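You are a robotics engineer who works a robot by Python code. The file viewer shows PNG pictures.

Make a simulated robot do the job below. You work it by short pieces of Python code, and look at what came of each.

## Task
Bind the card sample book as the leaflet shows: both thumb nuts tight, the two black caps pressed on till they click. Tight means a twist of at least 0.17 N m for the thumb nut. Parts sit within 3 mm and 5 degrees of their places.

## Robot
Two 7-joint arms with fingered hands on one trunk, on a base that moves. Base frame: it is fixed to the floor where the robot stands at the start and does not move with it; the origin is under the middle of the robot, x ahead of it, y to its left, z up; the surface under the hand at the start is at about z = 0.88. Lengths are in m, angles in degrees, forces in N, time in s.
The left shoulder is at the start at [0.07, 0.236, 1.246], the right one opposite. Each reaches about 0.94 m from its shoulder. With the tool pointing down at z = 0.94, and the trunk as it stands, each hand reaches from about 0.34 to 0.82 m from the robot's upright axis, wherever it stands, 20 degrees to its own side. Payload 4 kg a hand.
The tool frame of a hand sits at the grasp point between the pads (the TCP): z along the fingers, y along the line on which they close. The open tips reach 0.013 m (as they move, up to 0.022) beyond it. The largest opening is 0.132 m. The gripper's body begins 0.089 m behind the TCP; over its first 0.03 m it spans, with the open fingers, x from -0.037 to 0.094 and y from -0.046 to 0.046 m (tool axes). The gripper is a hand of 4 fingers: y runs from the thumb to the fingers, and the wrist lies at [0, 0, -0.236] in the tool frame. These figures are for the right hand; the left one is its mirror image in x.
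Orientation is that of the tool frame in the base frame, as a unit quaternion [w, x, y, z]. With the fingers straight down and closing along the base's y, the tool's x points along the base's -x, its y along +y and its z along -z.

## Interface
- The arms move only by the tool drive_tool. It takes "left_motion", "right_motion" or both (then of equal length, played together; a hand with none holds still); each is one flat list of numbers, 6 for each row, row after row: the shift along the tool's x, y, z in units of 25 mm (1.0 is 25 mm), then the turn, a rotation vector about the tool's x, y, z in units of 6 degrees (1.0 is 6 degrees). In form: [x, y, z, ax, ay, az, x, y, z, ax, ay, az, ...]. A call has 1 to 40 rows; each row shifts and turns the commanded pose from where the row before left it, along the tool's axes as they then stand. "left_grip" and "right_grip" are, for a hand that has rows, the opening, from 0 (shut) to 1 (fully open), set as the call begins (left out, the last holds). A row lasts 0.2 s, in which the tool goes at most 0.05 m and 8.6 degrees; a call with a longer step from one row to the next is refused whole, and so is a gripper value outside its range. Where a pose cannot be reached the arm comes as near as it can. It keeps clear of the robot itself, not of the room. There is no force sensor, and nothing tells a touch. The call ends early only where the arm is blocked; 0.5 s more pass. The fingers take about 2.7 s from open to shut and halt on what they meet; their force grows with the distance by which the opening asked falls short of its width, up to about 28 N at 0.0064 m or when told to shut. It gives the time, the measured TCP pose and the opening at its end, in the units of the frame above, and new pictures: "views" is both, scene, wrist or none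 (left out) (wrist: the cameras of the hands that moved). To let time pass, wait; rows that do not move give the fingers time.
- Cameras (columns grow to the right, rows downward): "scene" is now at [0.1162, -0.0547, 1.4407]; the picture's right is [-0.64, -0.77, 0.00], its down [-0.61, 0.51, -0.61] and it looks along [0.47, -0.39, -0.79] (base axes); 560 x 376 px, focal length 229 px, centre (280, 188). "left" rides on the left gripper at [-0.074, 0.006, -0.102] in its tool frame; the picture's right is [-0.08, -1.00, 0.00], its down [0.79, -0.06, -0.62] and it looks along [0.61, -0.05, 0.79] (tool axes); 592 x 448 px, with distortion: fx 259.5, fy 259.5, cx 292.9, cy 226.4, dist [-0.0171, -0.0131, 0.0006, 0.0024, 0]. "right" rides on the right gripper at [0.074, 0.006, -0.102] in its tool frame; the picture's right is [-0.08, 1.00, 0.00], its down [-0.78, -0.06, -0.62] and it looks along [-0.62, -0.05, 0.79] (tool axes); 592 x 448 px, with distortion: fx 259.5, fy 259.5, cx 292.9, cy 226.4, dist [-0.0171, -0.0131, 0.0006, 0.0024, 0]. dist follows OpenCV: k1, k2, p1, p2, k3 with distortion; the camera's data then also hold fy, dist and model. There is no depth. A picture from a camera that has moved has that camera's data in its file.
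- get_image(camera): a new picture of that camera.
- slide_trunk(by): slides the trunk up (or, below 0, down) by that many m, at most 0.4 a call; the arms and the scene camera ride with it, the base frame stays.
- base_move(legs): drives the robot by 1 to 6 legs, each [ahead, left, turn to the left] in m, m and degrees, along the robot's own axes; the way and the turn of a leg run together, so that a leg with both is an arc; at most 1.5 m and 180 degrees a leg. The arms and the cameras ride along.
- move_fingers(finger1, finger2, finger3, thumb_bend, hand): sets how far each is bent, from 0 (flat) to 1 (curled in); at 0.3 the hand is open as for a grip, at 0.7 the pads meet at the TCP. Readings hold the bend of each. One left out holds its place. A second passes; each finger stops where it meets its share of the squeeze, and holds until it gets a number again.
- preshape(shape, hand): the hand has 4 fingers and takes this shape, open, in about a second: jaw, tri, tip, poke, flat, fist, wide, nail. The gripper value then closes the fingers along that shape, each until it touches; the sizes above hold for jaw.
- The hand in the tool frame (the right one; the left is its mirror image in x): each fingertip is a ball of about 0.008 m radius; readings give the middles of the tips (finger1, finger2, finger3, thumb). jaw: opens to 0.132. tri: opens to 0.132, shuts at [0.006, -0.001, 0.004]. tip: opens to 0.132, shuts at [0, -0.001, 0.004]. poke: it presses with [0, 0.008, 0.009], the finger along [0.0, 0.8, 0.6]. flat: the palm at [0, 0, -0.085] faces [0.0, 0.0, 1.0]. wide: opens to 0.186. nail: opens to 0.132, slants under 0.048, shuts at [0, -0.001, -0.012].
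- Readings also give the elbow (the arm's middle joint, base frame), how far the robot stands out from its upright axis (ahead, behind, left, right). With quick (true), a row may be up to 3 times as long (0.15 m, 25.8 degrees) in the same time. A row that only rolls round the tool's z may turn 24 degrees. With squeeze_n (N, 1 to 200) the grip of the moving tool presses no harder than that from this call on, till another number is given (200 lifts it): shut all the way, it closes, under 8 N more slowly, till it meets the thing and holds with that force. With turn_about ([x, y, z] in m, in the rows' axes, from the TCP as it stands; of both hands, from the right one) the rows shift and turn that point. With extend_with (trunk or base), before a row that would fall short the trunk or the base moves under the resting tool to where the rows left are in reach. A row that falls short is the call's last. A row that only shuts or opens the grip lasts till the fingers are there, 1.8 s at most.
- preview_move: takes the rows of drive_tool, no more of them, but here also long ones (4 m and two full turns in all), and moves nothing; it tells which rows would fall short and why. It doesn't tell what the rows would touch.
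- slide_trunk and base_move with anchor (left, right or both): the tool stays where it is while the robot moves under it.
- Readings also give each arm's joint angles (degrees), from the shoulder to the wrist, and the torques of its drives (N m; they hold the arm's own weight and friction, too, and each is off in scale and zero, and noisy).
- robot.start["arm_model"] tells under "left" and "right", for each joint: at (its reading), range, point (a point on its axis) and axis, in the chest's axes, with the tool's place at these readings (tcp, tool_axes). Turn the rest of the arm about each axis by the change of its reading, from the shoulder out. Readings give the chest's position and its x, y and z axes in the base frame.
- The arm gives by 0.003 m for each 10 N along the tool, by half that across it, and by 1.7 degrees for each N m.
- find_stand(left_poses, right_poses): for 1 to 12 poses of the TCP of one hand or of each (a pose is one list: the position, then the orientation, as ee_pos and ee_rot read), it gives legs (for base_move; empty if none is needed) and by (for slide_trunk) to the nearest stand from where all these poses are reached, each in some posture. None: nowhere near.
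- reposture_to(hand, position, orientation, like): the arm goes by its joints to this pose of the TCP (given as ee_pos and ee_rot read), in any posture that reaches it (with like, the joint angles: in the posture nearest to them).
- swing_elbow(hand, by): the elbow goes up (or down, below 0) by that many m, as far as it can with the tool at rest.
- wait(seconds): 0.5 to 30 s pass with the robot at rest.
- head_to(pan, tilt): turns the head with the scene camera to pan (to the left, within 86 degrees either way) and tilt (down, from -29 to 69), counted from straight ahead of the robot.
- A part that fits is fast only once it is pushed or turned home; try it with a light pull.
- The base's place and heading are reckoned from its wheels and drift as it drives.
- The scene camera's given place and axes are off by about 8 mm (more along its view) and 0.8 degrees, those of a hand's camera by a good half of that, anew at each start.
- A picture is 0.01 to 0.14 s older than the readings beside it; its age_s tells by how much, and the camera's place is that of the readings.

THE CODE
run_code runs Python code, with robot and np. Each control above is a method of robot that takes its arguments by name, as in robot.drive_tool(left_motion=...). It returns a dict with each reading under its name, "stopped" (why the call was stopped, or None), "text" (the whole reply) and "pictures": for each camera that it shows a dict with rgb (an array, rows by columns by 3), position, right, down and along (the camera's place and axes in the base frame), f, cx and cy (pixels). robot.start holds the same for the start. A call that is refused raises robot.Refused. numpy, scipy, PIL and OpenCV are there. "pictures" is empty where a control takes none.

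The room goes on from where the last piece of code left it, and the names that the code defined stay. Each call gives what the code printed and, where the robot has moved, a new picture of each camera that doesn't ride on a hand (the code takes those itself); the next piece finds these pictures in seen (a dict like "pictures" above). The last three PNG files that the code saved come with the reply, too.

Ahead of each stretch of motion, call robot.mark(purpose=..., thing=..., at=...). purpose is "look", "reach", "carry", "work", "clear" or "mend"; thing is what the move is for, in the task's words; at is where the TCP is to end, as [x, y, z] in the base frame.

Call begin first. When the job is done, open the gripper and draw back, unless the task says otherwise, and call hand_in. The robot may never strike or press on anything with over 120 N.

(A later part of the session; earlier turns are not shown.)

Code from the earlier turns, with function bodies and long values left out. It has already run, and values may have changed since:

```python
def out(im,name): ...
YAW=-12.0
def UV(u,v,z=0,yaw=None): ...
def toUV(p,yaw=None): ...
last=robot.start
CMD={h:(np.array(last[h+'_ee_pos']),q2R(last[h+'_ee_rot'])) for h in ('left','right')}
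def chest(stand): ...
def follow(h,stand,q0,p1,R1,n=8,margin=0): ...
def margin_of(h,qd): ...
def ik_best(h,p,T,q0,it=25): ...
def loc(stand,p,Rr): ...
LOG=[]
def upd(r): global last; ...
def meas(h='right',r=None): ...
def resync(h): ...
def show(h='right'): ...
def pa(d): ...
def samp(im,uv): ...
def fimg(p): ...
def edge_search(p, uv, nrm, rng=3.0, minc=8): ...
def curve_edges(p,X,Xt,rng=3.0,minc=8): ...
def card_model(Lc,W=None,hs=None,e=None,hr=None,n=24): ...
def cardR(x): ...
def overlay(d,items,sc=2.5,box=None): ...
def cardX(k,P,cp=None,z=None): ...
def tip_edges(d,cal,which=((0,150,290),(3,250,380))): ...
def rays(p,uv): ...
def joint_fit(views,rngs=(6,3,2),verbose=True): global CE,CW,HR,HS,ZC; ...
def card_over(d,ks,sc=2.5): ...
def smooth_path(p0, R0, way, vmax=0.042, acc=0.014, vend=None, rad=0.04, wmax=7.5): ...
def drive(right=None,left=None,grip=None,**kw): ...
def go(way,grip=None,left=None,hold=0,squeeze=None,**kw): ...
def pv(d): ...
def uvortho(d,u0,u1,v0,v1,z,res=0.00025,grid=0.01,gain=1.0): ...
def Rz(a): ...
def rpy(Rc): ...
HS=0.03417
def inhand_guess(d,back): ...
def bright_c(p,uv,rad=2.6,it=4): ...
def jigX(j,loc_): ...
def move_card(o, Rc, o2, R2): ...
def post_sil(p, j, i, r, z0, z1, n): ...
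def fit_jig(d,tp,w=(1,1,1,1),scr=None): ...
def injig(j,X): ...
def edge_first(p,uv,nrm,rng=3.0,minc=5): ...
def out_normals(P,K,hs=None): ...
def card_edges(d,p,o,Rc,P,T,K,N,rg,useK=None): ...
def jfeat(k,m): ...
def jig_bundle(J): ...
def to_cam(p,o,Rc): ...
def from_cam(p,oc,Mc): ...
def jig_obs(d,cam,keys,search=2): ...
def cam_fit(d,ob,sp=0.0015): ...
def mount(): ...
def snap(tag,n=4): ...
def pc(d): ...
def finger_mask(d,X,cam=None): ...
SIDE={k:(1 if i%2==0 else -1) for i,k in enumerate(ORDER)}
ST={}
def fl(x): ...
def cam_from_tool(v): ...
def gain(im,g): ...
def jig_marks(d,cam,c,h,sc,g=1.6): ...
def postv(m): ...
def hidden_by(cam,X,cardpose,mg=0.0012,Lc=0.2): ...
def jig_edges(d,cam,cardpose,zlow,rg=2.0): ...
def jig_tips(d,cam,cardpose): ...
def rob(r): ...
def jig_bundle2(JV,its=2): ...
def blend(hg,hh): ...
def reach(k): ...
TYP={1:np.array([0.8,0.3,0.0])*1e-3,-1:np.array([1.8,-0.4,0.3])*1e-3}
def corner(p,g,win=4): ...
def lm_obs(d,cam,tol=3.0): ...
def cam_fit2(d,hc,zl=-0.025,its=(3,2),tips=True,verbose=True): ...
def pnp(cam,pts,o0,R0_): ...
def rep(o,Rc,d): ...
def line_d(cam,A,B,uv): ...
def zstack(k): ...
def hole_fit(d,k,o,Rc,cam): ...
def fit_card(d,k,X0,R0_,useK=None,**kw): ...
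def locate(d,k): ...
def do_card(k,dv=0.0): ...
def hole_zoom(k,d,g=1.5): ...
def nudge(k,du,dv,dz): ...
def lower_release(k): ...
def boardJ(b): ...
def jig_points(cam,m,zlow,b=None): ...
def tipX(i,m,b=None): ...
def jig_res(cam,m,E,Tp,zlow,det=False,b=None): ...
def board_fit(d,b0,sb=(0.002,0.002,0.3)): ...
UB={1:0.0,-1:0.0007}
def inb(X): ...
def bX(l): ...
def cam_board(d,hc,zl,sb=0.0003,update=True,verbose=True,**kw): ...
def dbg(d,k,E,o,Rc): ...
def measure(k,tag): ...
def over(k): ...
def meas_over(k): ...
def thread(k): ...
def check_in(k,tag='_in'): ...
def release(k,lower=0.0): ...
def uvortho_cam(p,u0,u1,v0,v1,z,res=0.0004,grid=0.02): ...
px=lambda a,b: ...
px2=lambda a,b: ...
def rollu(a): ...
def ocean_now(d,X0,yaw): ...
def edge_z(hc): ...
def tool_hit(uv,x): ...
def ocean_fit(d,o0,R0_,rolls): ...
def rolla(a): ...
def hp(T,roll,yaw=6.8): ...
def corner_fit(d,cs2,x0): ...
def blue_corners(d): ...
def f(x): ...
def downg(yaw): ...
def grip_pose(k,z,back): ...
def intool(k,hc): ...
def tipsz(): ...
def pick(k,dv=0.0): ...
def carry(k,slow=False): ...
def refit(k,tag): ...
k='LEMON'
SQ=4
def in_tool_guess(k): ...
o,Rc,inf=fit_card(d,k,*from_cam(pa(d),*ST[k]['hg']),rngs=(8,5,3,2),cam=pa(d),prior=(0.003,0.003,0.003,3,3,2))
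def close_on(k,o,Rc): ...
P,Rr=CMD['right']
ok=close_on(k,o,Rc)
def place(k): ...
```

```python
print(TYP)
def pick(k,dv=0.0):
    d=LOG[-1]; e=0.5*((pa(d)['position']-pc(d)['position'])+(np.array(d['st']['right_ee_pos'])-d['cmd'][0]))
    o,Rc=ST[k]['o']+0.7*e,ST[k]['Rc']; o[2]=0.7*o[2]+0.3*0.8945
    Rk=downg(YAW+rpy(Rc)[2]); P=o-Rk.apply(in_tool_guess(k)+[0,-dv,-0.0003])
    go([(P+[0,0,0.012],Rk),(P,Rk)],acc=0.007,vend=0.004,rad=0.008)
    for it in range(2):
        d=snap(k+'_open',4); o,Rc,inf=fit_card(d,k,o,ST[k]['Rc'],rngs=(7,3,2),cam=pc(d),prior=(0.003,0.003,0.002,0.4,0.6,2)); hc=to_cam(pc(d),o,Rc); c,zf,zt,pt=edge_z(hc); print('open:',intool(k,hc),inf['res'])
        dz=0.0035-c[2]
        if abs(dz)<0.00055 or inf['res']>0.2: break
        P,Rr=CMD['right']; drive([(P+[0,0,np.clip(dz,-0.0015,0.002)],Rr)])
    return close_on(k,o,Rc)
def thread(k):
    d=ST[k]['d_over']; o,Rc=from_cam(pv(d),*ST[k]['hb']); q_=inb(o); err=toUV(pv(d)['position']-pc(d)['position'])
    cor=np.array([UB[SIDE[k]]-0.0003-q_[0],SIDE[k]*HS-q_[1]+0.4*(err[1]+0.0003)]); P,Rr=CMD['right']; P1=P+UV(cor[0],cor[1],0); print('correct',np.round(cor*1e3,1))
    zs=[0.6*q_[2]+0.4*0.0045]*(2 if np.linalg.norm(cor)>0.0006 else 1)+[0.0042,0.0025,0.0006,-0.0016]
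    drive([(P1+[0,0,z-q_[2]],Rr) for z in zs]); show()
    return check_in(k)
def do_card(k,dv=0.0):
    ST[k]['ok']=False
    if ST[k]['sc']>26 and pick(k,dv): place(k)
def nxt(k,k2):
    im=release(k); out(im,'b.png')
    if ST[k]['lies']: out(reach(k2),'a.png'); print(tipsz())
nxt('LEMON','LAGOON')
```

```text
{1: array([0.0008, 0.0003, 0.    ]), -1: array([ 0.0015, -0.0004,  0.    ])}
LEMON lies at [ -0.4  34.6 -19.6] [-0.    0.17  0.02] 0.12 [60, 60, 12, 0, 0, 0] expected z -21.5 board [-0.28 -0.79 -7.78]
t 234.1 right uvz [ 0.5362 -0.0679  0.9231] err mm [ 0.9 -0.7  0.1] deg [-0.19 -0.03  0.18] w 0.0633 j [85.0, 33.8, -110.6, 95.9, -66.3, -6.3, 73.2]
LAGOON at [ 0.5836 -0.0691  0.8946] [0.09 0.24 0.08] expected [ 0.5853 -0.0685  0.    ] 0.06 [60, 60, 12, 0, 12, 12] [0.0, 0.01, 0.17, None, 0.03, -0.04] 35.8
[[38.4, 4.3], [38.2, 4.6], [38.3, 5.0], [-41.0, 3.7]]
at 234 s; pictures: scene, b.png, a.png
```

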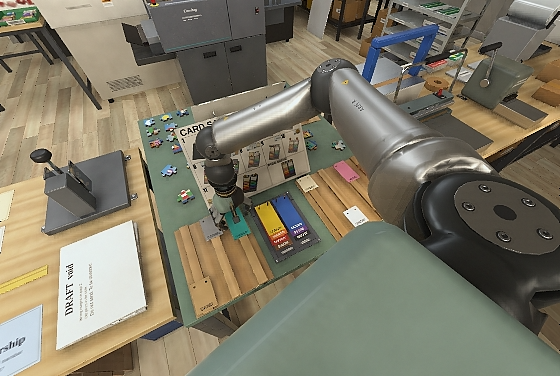

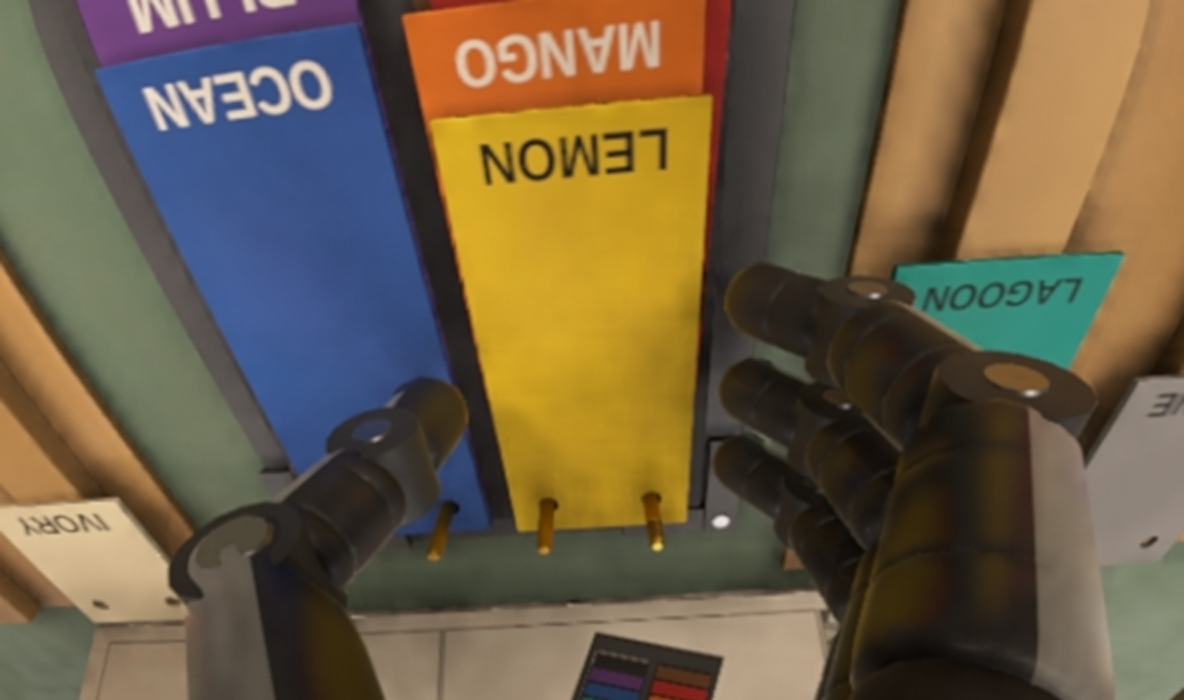

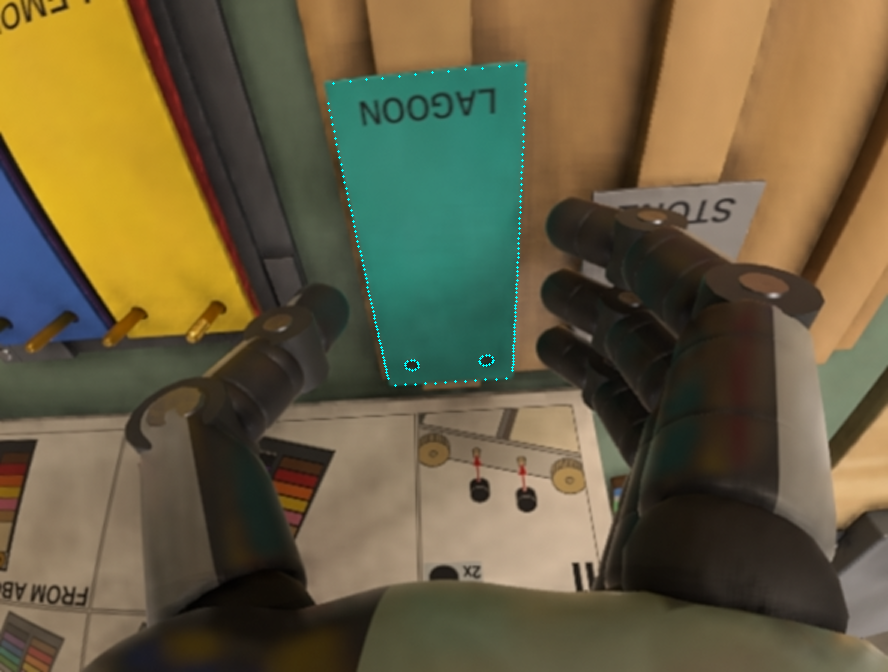

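```python
do_card('LAGOON')
```

```text
t 235.2 right uvz [ 0.5344 -0.0692  0.8985] err mm [ 0.4 -0.8  0.1] deg [-0.19 -0.03  0.1 ] w 0.0633 j [82.4, 33.3, -111.4, 93.8, -64.0, -7.8, 71.6]
open: in tool x -49.9 y 0.3 finger edge 4.2 thumb edge 3.2 pitch 0.2 yaw 0.1 0.07
grip 236.5 0.0551 [[34.7, 4.7], [35.7, 5.4], [35.2, 5.5], [-36.7, 2.7]]
in tool x -50.2 y -1.4 finger edge 4.1 thumb edge 2.5 pitch 0.2 yaw 0.5 [-0.6   0.17  0.63] 0.11 [33, 52, 12, 0, 12, 12]
t 239.0 right uvz [ 0.4626 -0.2435  0.9277] err mm [-0.2 -0.6 -1.1] deg [ 0.04 -0.01 -0.03] w 0.0544 j [86.8, 65.6, -115.1, 116.7, -64.1, -13.0, 60.4]
  board [-0.31 -0.89 -0.01] {'p1+': (17, -0.06), 'p1-': (17, -0.01), 'p2+': (6, -0.06), 'p2-': (6, -0.36), 'p3+': (6, -0.11), 'p3-': (5, 0.15), 's1': (7, 0.06), 't1': [0.0, 0.0], 't2': [-0.3, -0.3], 't3': [-0.6, 1.1]} {'A': [-0.0, 0.0], 'C': [-0.0, 0.3]}
LAGOON hover [-29.9 -35.1   7.2] [-0.46  0.09  0.48] in tool [-0.0502 -0.0011  0.0034] 0.08 [38, 51, 12, 0, 12, 12] [0.01, -0.0, 0.14, None, -0.02, 0.04]
in tool x -50.2 y -1.6 finger edge 4.1 thumb edge 2.5 pitch 0.1 yaw 0.6 [[34.7, 4.7], [35.7, 5.4], [35.2, 5.5], [-36.7, 2.7]]
t 240.0 right uvz [ 0.495  -0.2421  0.9289] err mm [2.1 0.1 1.2] deg [ 0.05 -0.12  0.04] w 0.0544 j [86.8, 62.8, -113.8, 110.6, -64.3, -10.1, 57.8]
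  board [-0.31 -0.89 -0.01] {'s1': (8, -0.06)} {'A': [-0.0, 0.1], 'C': [0.0, -0.0]}
LAGOON over [  0.3 -34.5   6.4] [-0.69  0.16  0.29] err [ 1.5 -1.4 -0.3] 0.08 [-0.0, -0.0, 0.03, None, 0.17, 0.18]
in tool x -50.3 y -1.6 finger edge 4.3 thumb edge 2.4 pitch 0.2 yaw 0.5 [[34.7, 4.7], [35.7, 5.4], [35.2, 5.5], [-36.7, 2.7]]
correct [ 0.1 -0.1]
t 242.1 right uvz [ 0.4939 -0.2427  0.9195] err mm [ 0.9 -0.4 -0.2] deg [-0.06 -0.13  0.15] w 0.0544 j [85.7, 62.4, -114.0, 109.8, -63.2, -10.6, 57.4]
card shift in tool mm [ 0.  -0.1 -0. ] [-0.71  0.17  0.34] 0.07
  rigid [  0.7 -34.5  -1.3] real [  0.7 -34.6  -1.3]
[  0.4 -35.5  -1.3] [-0.65  0.14  0.31]
True
at 242 s; pictures: scene, b.png, a.png
```

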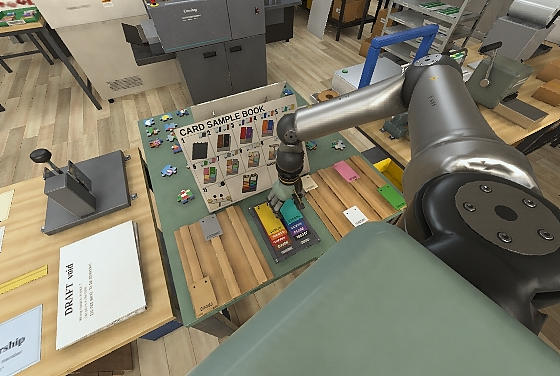

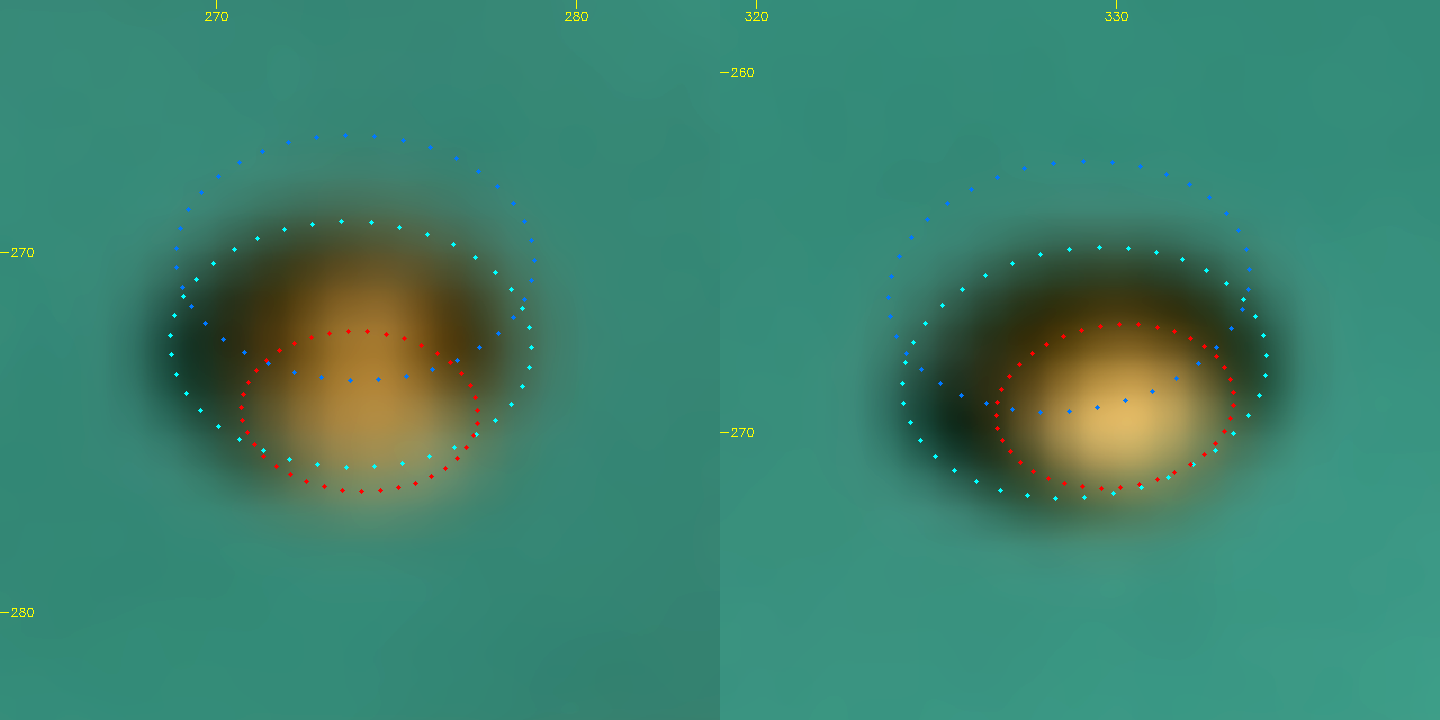

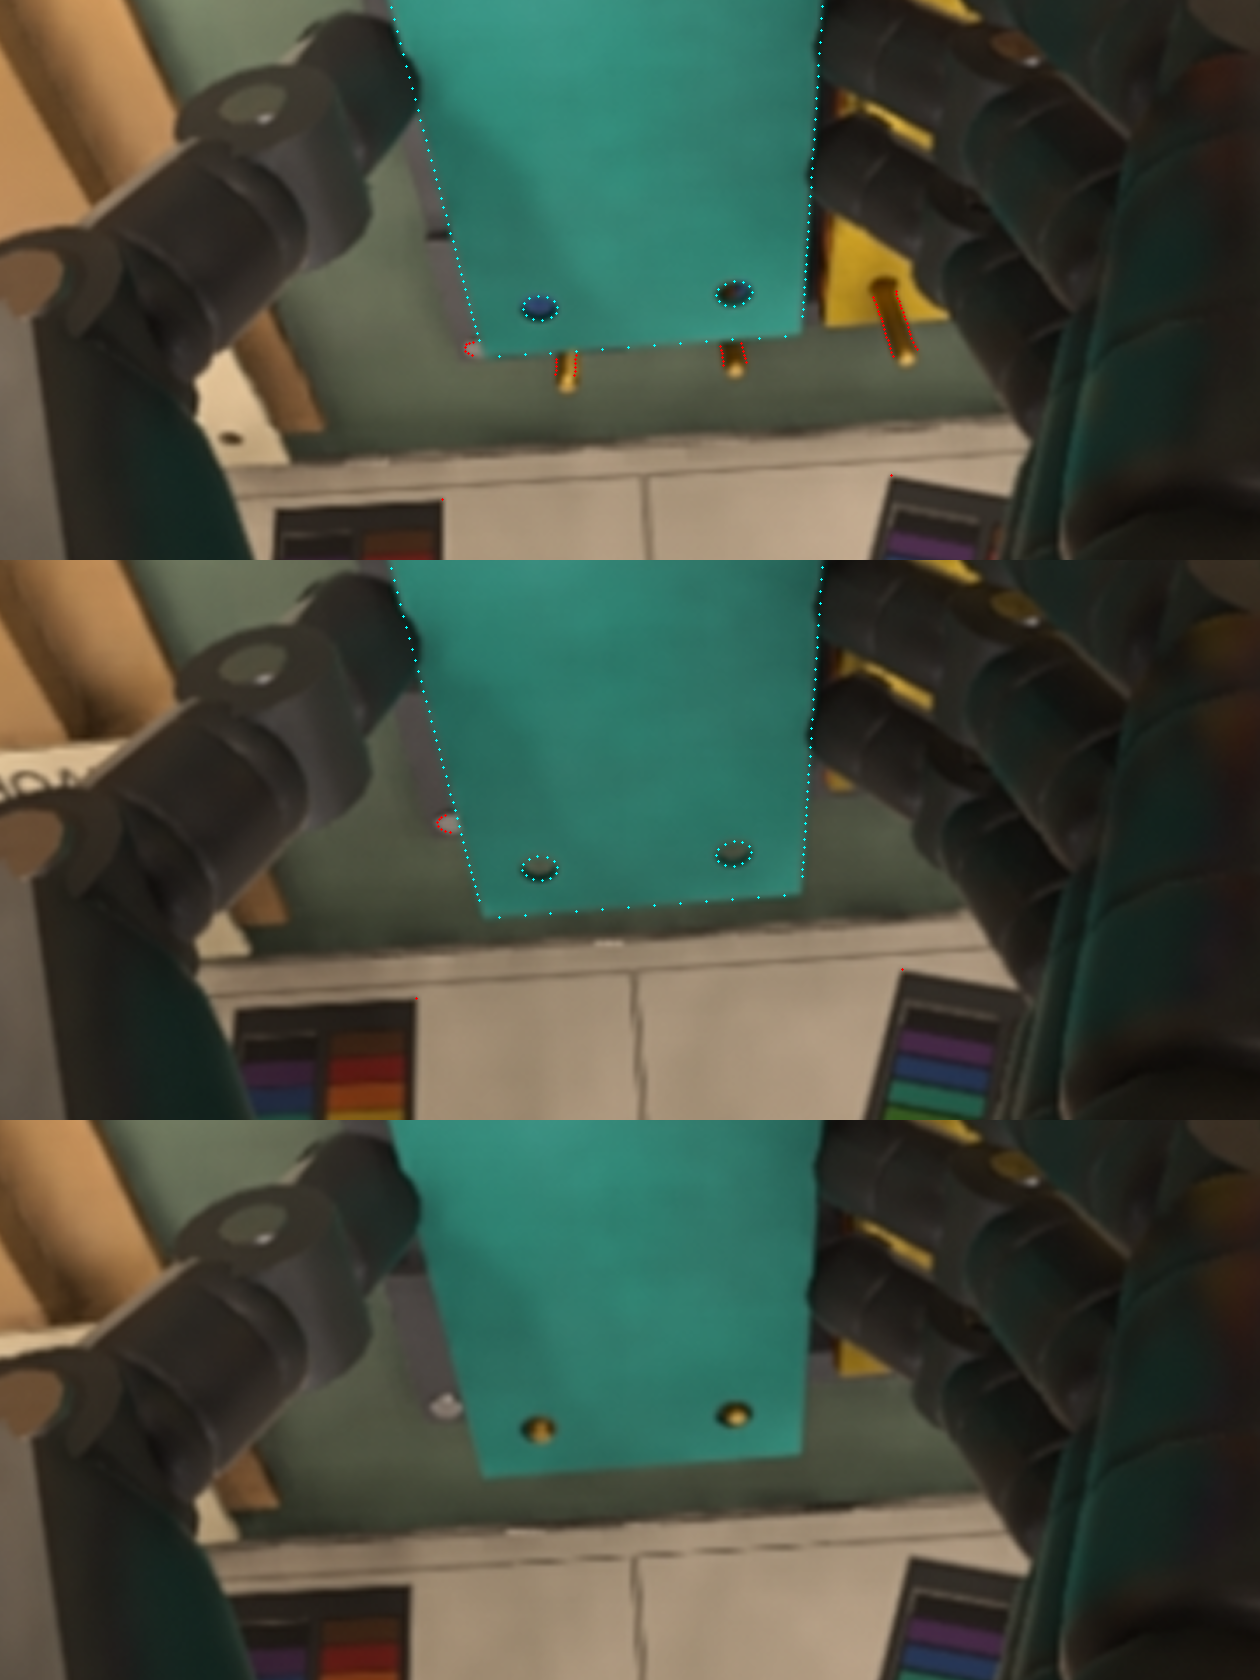

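```python
nxt('LAGOON','ROSE')
```

```text
LAGOON lies at [ -0.3 -34.  -20.7] [0.   0.09 0.34] 0.05 [60, 60, 12, 0, 0, 0] expected z -21.5 board [  0.08  -0.9  -10.31]
t 246.7 right uvz [ 0.5391 -0.5394  0.9225] err mm [ 1.3  1.1 -0.5] deg [ 0.04  0.03 -0.21] w 0.0636 j [85.1, 77.8, -114.8, 72.1, -61.0, 8.8, 5.3]
ROSE at [ 0.5866 -0.5384  0.8948] [-0.17  0.25  3.16] expected [ 0.5878 -0.5388  3.38  ] 0.08 [60, 60, 12, 0, 12, 12] [0.01, 0.01, -0.07, None, -0.04, -0.1] 35.6
[[39.9, 4.4], [39.9, 5.1], [40.8, 5.5], [-40.9, 2.9]]
at 247 s; pictures: scene, b.png, a.png
```

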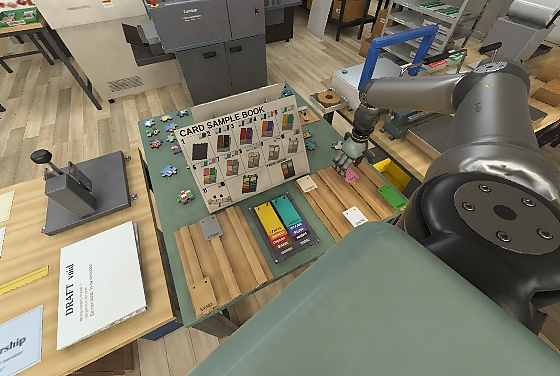

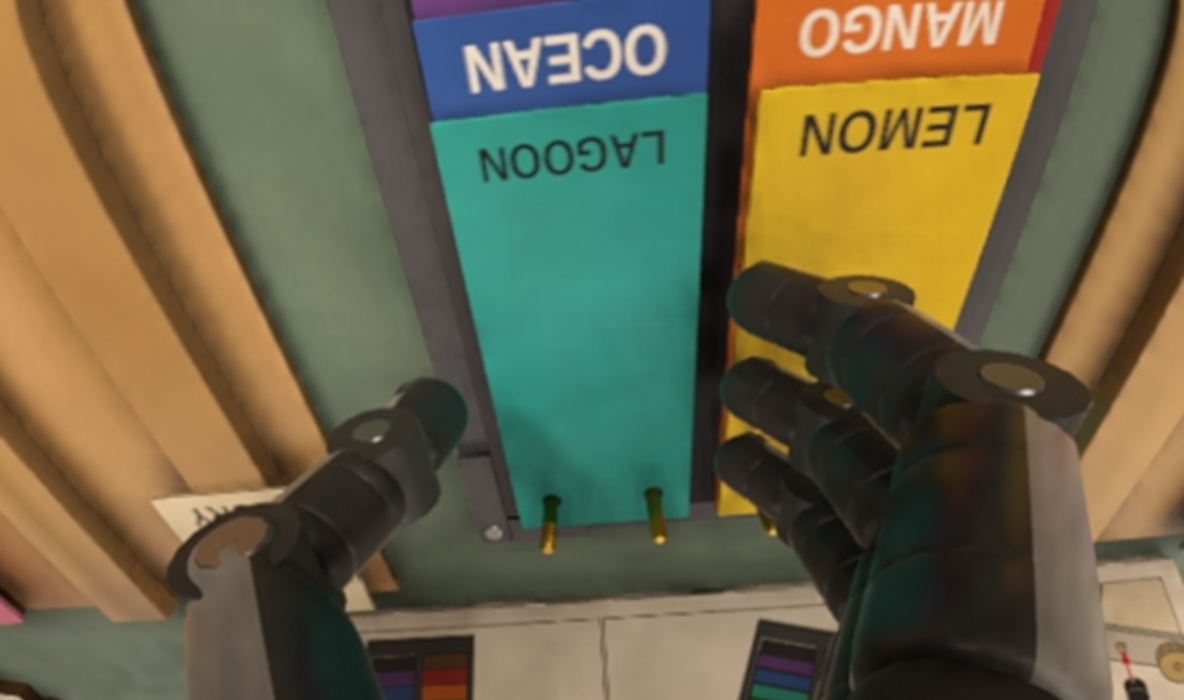

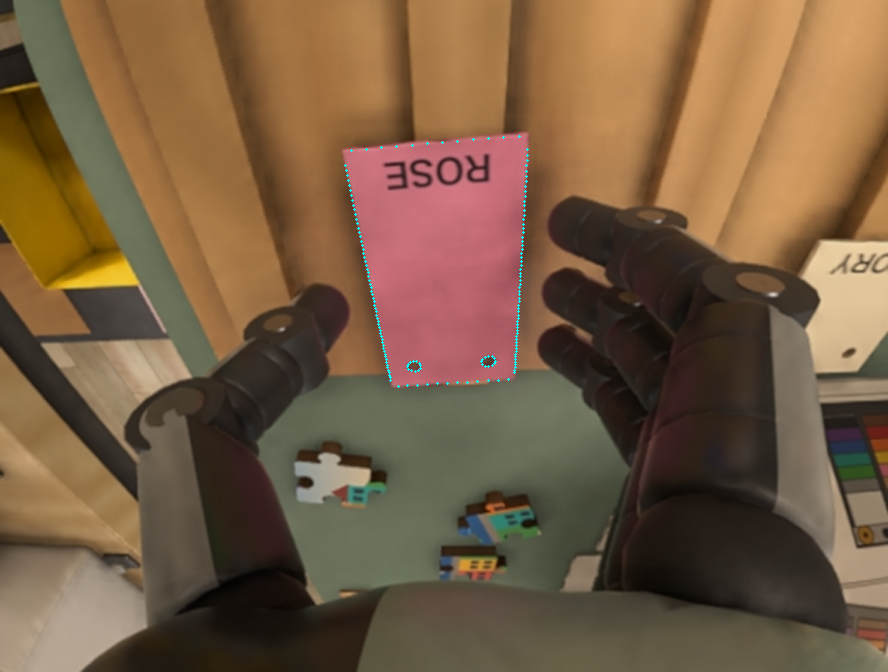

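```python
do_card('ROSE')
```

```text
t 248.0 right uvz [ 0.5375 -0.5413  0.8992] err mm [-0.4 -1.8  0.7] deg [0.04 0.02 0.01] w 0.0636 j [81.3, 76.1, -115.3, 70.1, -57.0, 10.0, 6.0]
open: in tool x -50.0 y -0.7 finger edge 5.2 thumb edge 4.0 pitch 0.3 yaw -0.2 0.09
open: in tool x -49.7 y -0.9 finger edge 4.6 thumb edge 3.3 pitch 0.4 yaw -0.2 0.09
grip 249.6 0.0552 [[34.7, 5.1], [35.2, 5.4], [35.3, 4.5], [-36.9, 2.8]]
in tool x -50.1 y -1.4 finger edge 4.1 thumb edge 3.1 pitch 0.7 yaw 0.2 [-0.06  0.64  3.41] 0.11 [30, 51, 12, 0, 12, 12]
t 253.6 right uvz [ 0.4641 -0.1771  0.9284] err mm [ 0.6 -1.7 -1.2] deg [0.03 0.11 0.02] w 0.0544 j [86.7, 54.5, -114.4, 116.1, -65.1, -13.0, 70.8]
  board [-0.11 -0.94 -0.01] {'p0+': (6, 0.09), 'p0-': (7, 0.11), 'p1+': (7, -0.12), 'p1-': (6, -0.07), 'p2+': (15, 0.06), 'p2-': (15, 0.09), 'p3+': (15, -0.09), 'p3-': (15, -0.02), 's0': (16, 0.05), 't0': [-0.2, 0.1], 't1': [-0.1, -0.2], 't2': [-0.3, 0.3], 't3': [0.1, 0.6]} {'A': [-0.1, -0.0], 'B': [0.1, -0.0]}
ROSE hover [-29.1  33.6   6.2] [-0.33  1.03  0.58] in tool [-0.0503 -0.0014  0.0048] 0.1 [34, 49, 12, 0, 12, 12] [0.03, -0.02, 0.09, None, -0.02, 0.19]
in tool x -50.3 y -1.6 finger edge 4.7 thumb edge 3.3 pitch 0.9 yaw 0.3 [[34.7, 5.1], [35.2, 5.4], [35.2, 5.4], [-36.9, 2.8]]
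t 254.8 right uvz [ 0.4929 -0.174   0.9299] err mm [0.4 0.8 0.6] deg [0.03 0.11 0.18] w 0.0544 j [86.9, 52.7, -113.3, 110.9, -65.3, -10.3, 68.0]
  board [-0.13 -0.92 -0.01] {'p2+': (15, -0.17), 'p2-': (14, -0.22), 's0': (16, -0.03), 't2': [-0.1, 0.1]} {'A': [-0.0, -0.0], 'B': [0.0, -0.0]}
ROSE over [-1.9 35.5  7. ] [-0.23  1.12  0.58] err [0.  0.9 0.2] 0.08 [0.0, -0.01, 0.1, None, 0.01, 0.05]
in tool x -50.1 y -1.7 finger edge 4.4 thumb edge 3.1 pitch 1.0 yaw 0.3 [[34.7, 5.1], [35.2, 5.4], [35.2, 5.4], [-36.9, 2.8]]
correct [ 1.6 -0.9]
t 256.3 right uvz [ 0.4947 -0.1759  0.9211] err mm [ 0.6 -0.2  0.3] deg [0.03 0.11 0.18] w 0.0544 j [85.9, 52.3, -113.5, 109.6, -64.4, -10.7, 67.1]
card shift in tool mm [ 0.4 -0.  -0.2] [-0.21  0.94  0.43] 0.07
  rigid [ 0.2 34.8 -1.3] real [-0.2 34.8 -1.1]
[-0.3 33.9 -1.1] [-0.23  0.95  0.48]
True
at 256 s; pictures: scene, b.png, a.png
```

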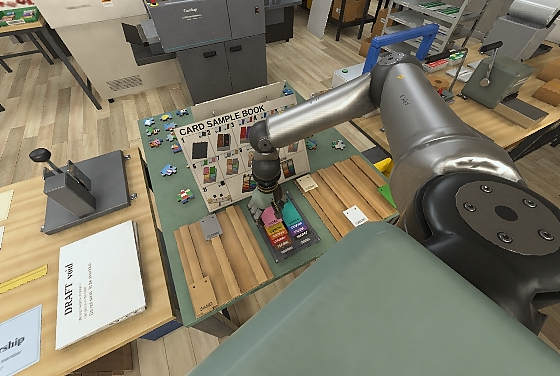

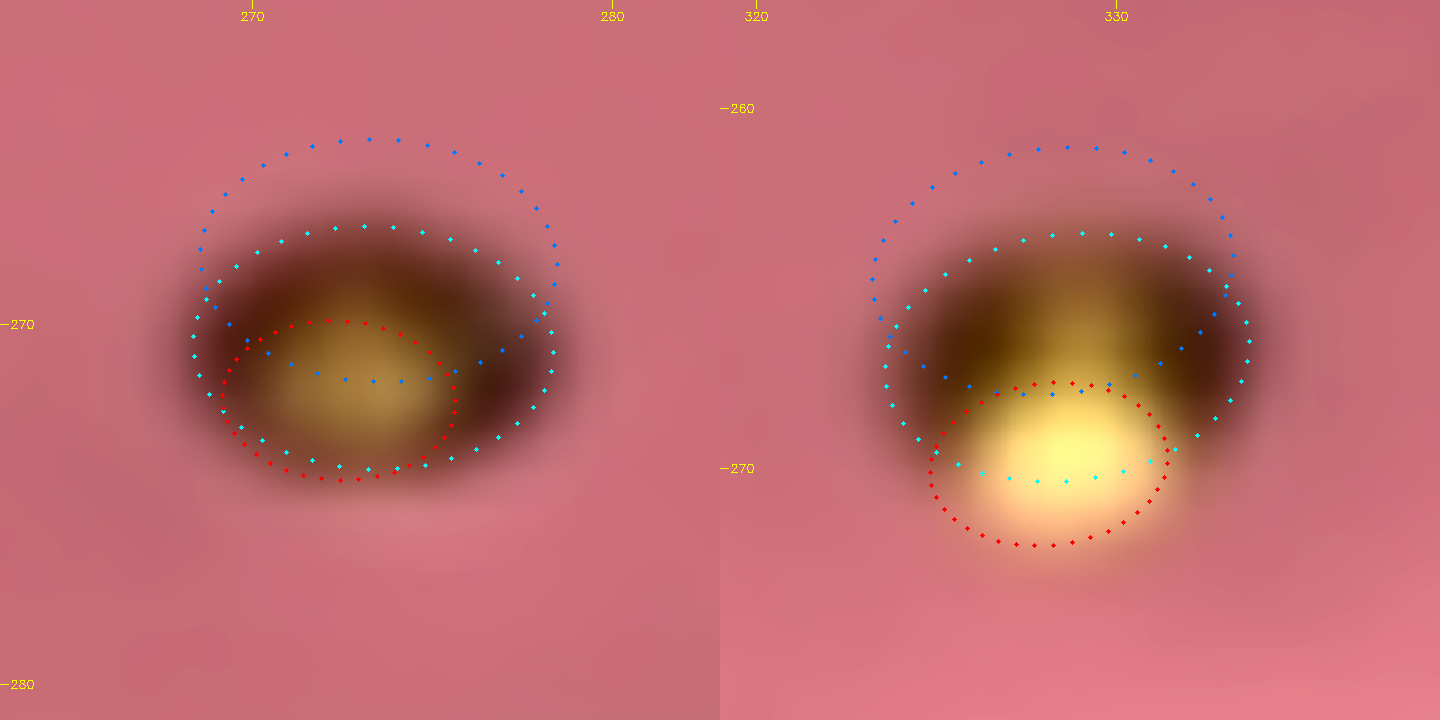

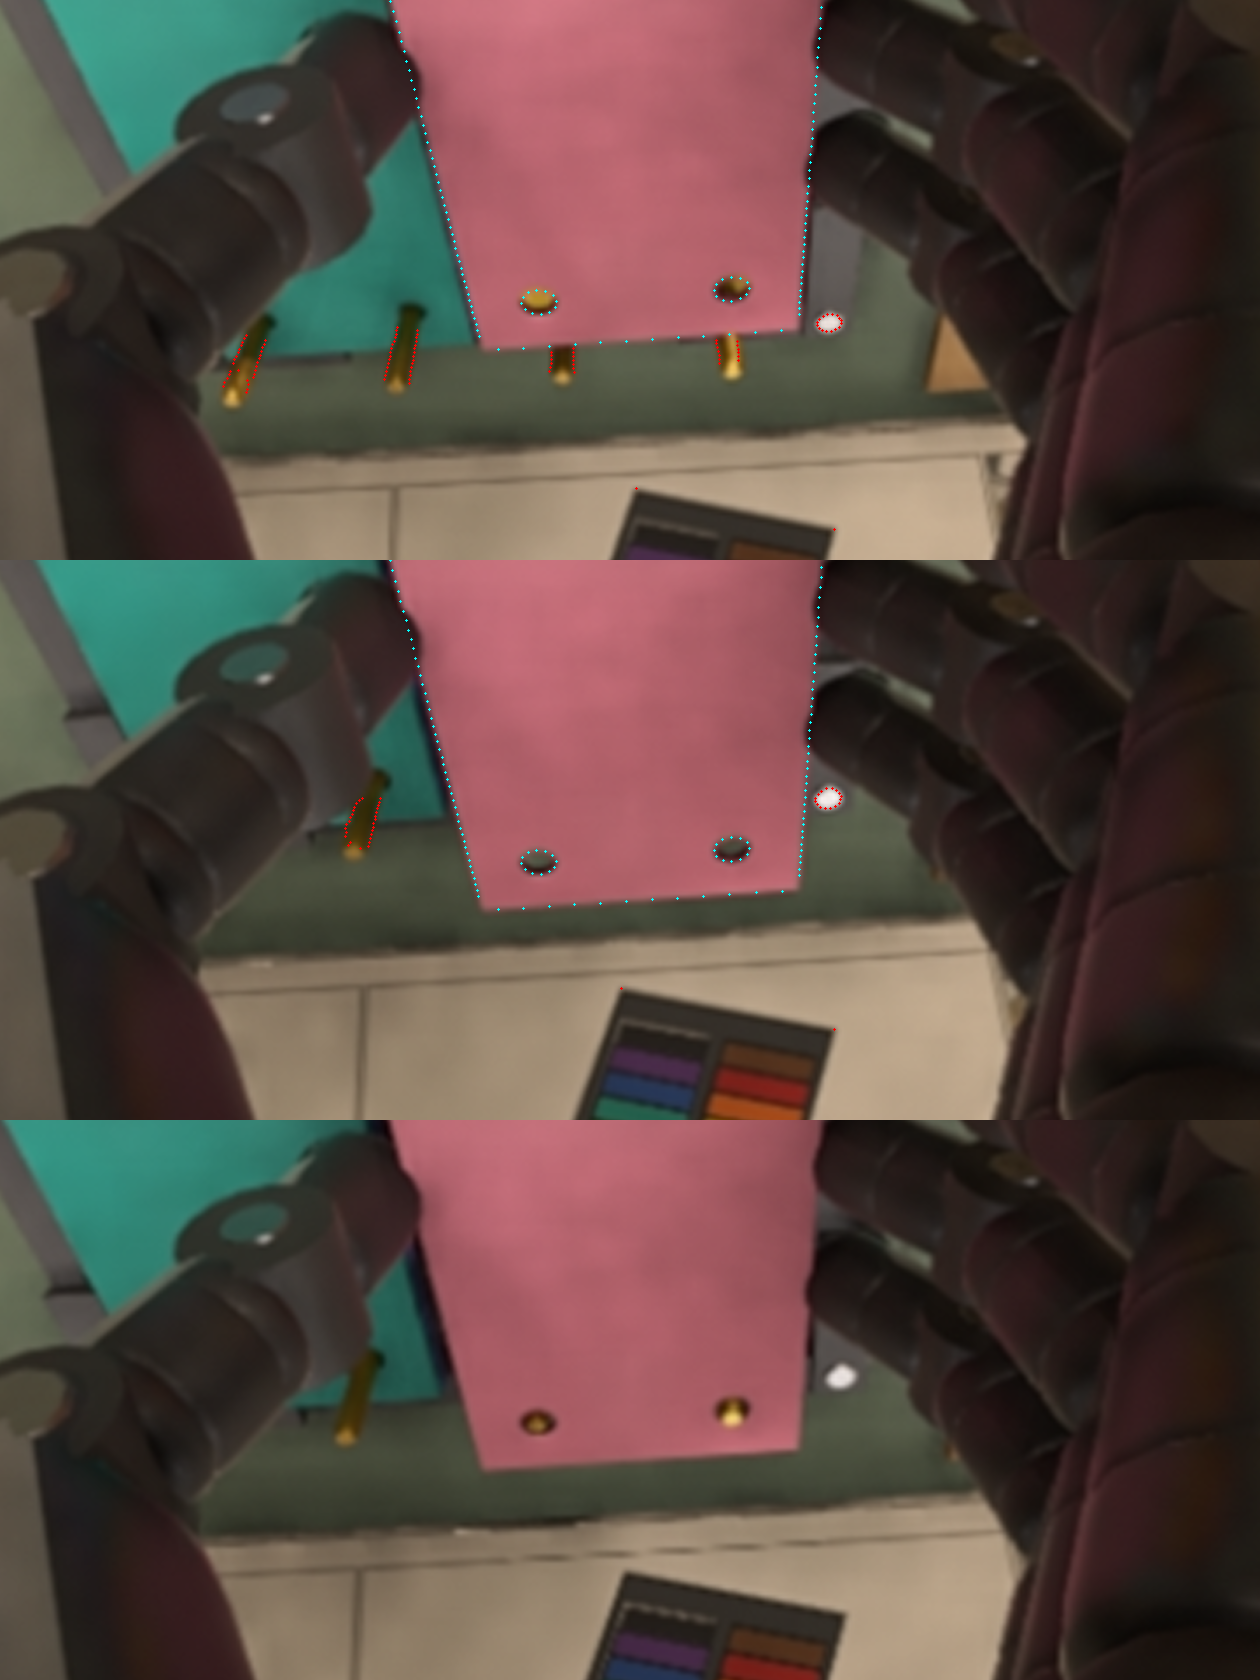

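```python
nxt('ROSE','GRASS')
```

```text
ROSE lies at [ -0.1  34.7 -17.7] [-0.    0.1   0.33] 0.07 [60, 60, 12, 0, 0, 0] expected z -19.5 board [ -0.42  -0.7  -14.07]
t 261.9 right uvz [ 0.3569 -0.6192  0.9242] err mm [-0.6 -1.8  1.2] deg [ 0.14  0.13 -0.2 ] w 0.0633 j [91.8, 107.0, -120.3, 88.5, -61.6, 1.2, -6.5]
GRASS at [ 0.4088 -0.6146  0.8938] [-0.09  0.17  0.54] expected [ 0.4076 -0.6184  0.3769] 0.07 [60, 60, 12, 0, 12, 12] [-0.0, 0.01, 0.16, None, 0.08, 0.06] 35.6
[[40.2, 5.0], [39.9, 5.4], [40.2, 5.5], [-41.1, 2.5]]
at 262 s; pictures: scene, b.png, a.png
```

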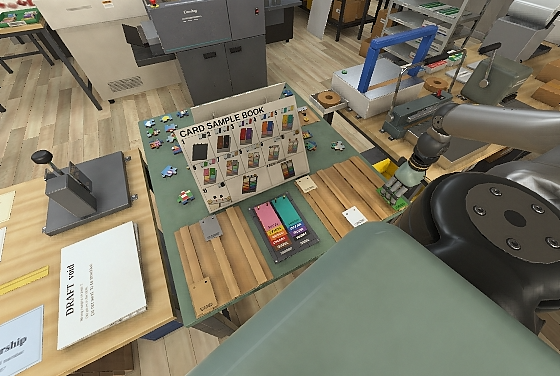

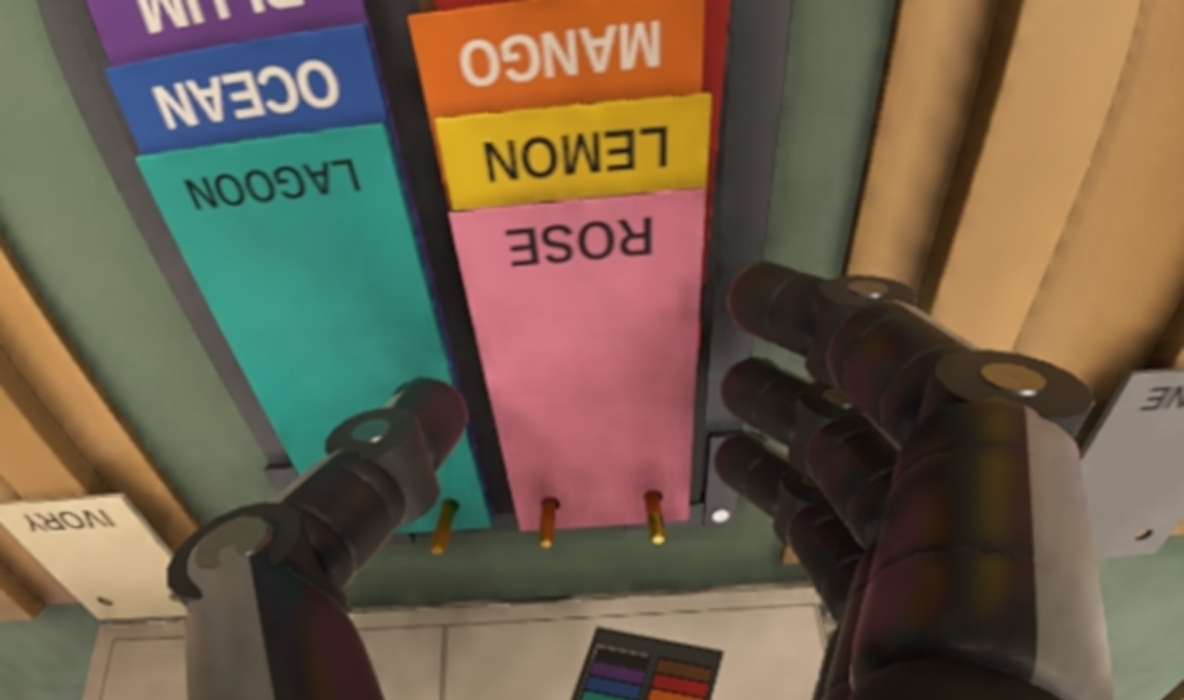

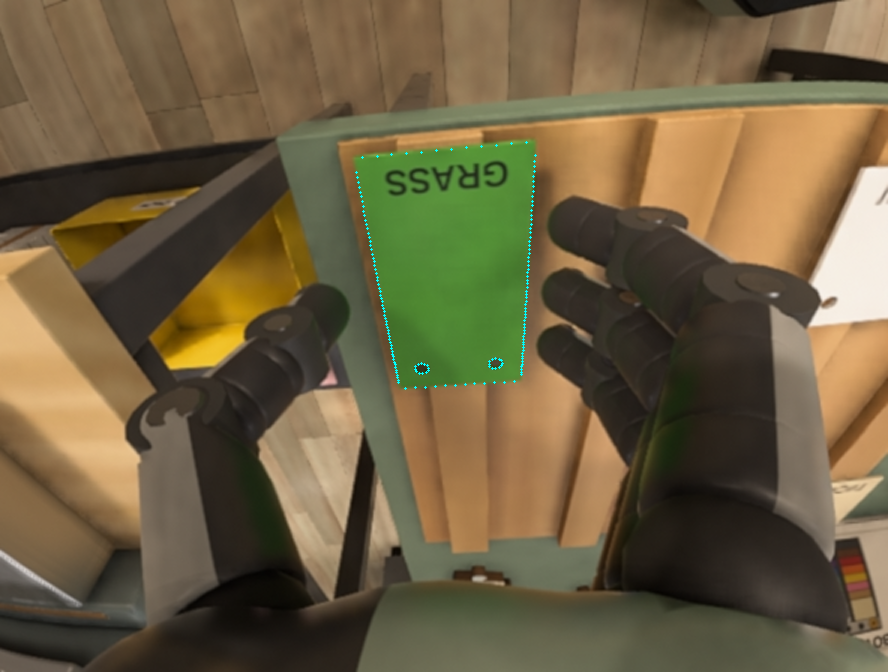

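```python
do_card('GRASS')
```

```text
t 263.1 right uvz [ 0.3589 -0.6158  0.8977] err mm [ 0.3 -0.5 -0.6] deg [ 0.14  0.13 -0.36] w 0.0633 j [90.9, 104.2, -125.5, 87.2, -55.5, 2.4, -4.7]
open: in tool x -50.4 y -1.7 finger edge 4.0 thumb edge 2.7 pitch 0.2 yaw 0.2 0.09
grip 264.4 0.0549 [[34.6, 5.3], [35.1, 4.8], [34.9, 4.4], [-36.2, 3.6]]
in tool x -50.2 y -1.5 finger edge 3.2 thumb edge 2.5 pitch 0.3 yaw 0.2 [0.33 0.3  0.7 ] 0.11 [31, 48, 12, 0, 12, 12]
t 268.2 right uvz [ 0.4639 -0.2417  0.9275] err mm [ 1.2  1.  -1. ] deg [ 0.04 -0.   -0.06] w 0.0544 j [90.9, 64.4, -119.7, 116.9, -62.7, -11.8, 61.1]
  board [-0.28 -0.74 -0.02] {'p1+': (15, 0.0), 'p1-': (15, -0.01), 'p2+': (4, 0.01), 'p2-': (5, -0.23), 'p3+': (5, 0.01), 'p3-': (4, 0.3), 's1': (12, 0.1), 't1': [0.1, -0.2], 't2': [-0.3, -0.3], 't3': [-0.2, 1.0]} {'A': [-0.0, 0.0], 'C': [0.1, 0.1]}
GRASS hover [-29.4 -32.9   7.8] [0.17 0.22 0.45] in tool [-0.0501 -0.0015  0.0031] 0.09 [32, 48, 12, 0, 12, 12] [0.02, 0.01, 0.15, None, 0.16, 0.06]
in tool x -50.1 y -1.7 finger edge 3.5 thumb edge 2.6 pitch 0.1 yaw 0.2 [[34.6, 5.3], [35.1, 4.8], [34.9, 4.4], [-36.2, 3.6]]
t 269.3 right uvz [ 0.4935 -0.2424  0.9287] err mm [0.8 0.8 1.6] deg [ 0.04 -0.   -0.02] w 0.0544 j [90.8, 62.1, -118.5, 111.1, -62.8, -8.8, 58.4]
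  board [-0.28 -0.74 -0.02] {'s1': (8, 0.1)} {'A': [-0.1, 0.1], 'C': [0.1, 0.1]}
GRASS over [  0.1 -34.7   6.5] [-0.04  0.49  0.34] err [ 2.  -0.3  0.6] 0.08 [0.01, 0.01, 0.14, None, 0.22, 0.2]
in tool x -50.3 y -1.6 finger edge 3.5 thumb edge 2.4 pitch 0.3 yaw 0.1 [[34.6, 5.3], [35.1, 4.8], [34.9, 4.4], [-36.2, 3.6]]
correct [0.3 0.6]
t 271.0 right uvz [ 0.4941 -0.2432  0.9191] err mm [ 1.1 -0.5  0.1] deg [-0.09  0.1  -0.02] w 0.0544 j [89.5, 61.5, -118.6, 110.1, -61.6, -9.4, 57.9]
card shift in tool mm [ 0.1 -0.  -0. ] [-0.01  0.49  0.33] 0.06
  rigid [  0.8 -34.2  -2.3] real [  0.7 -34.3  -2.2]
[  0.4 -35.   -2.2] [0.04 0.48 0.3 ]
True
at 271 s; pictures: scene, b.png, a.png
```

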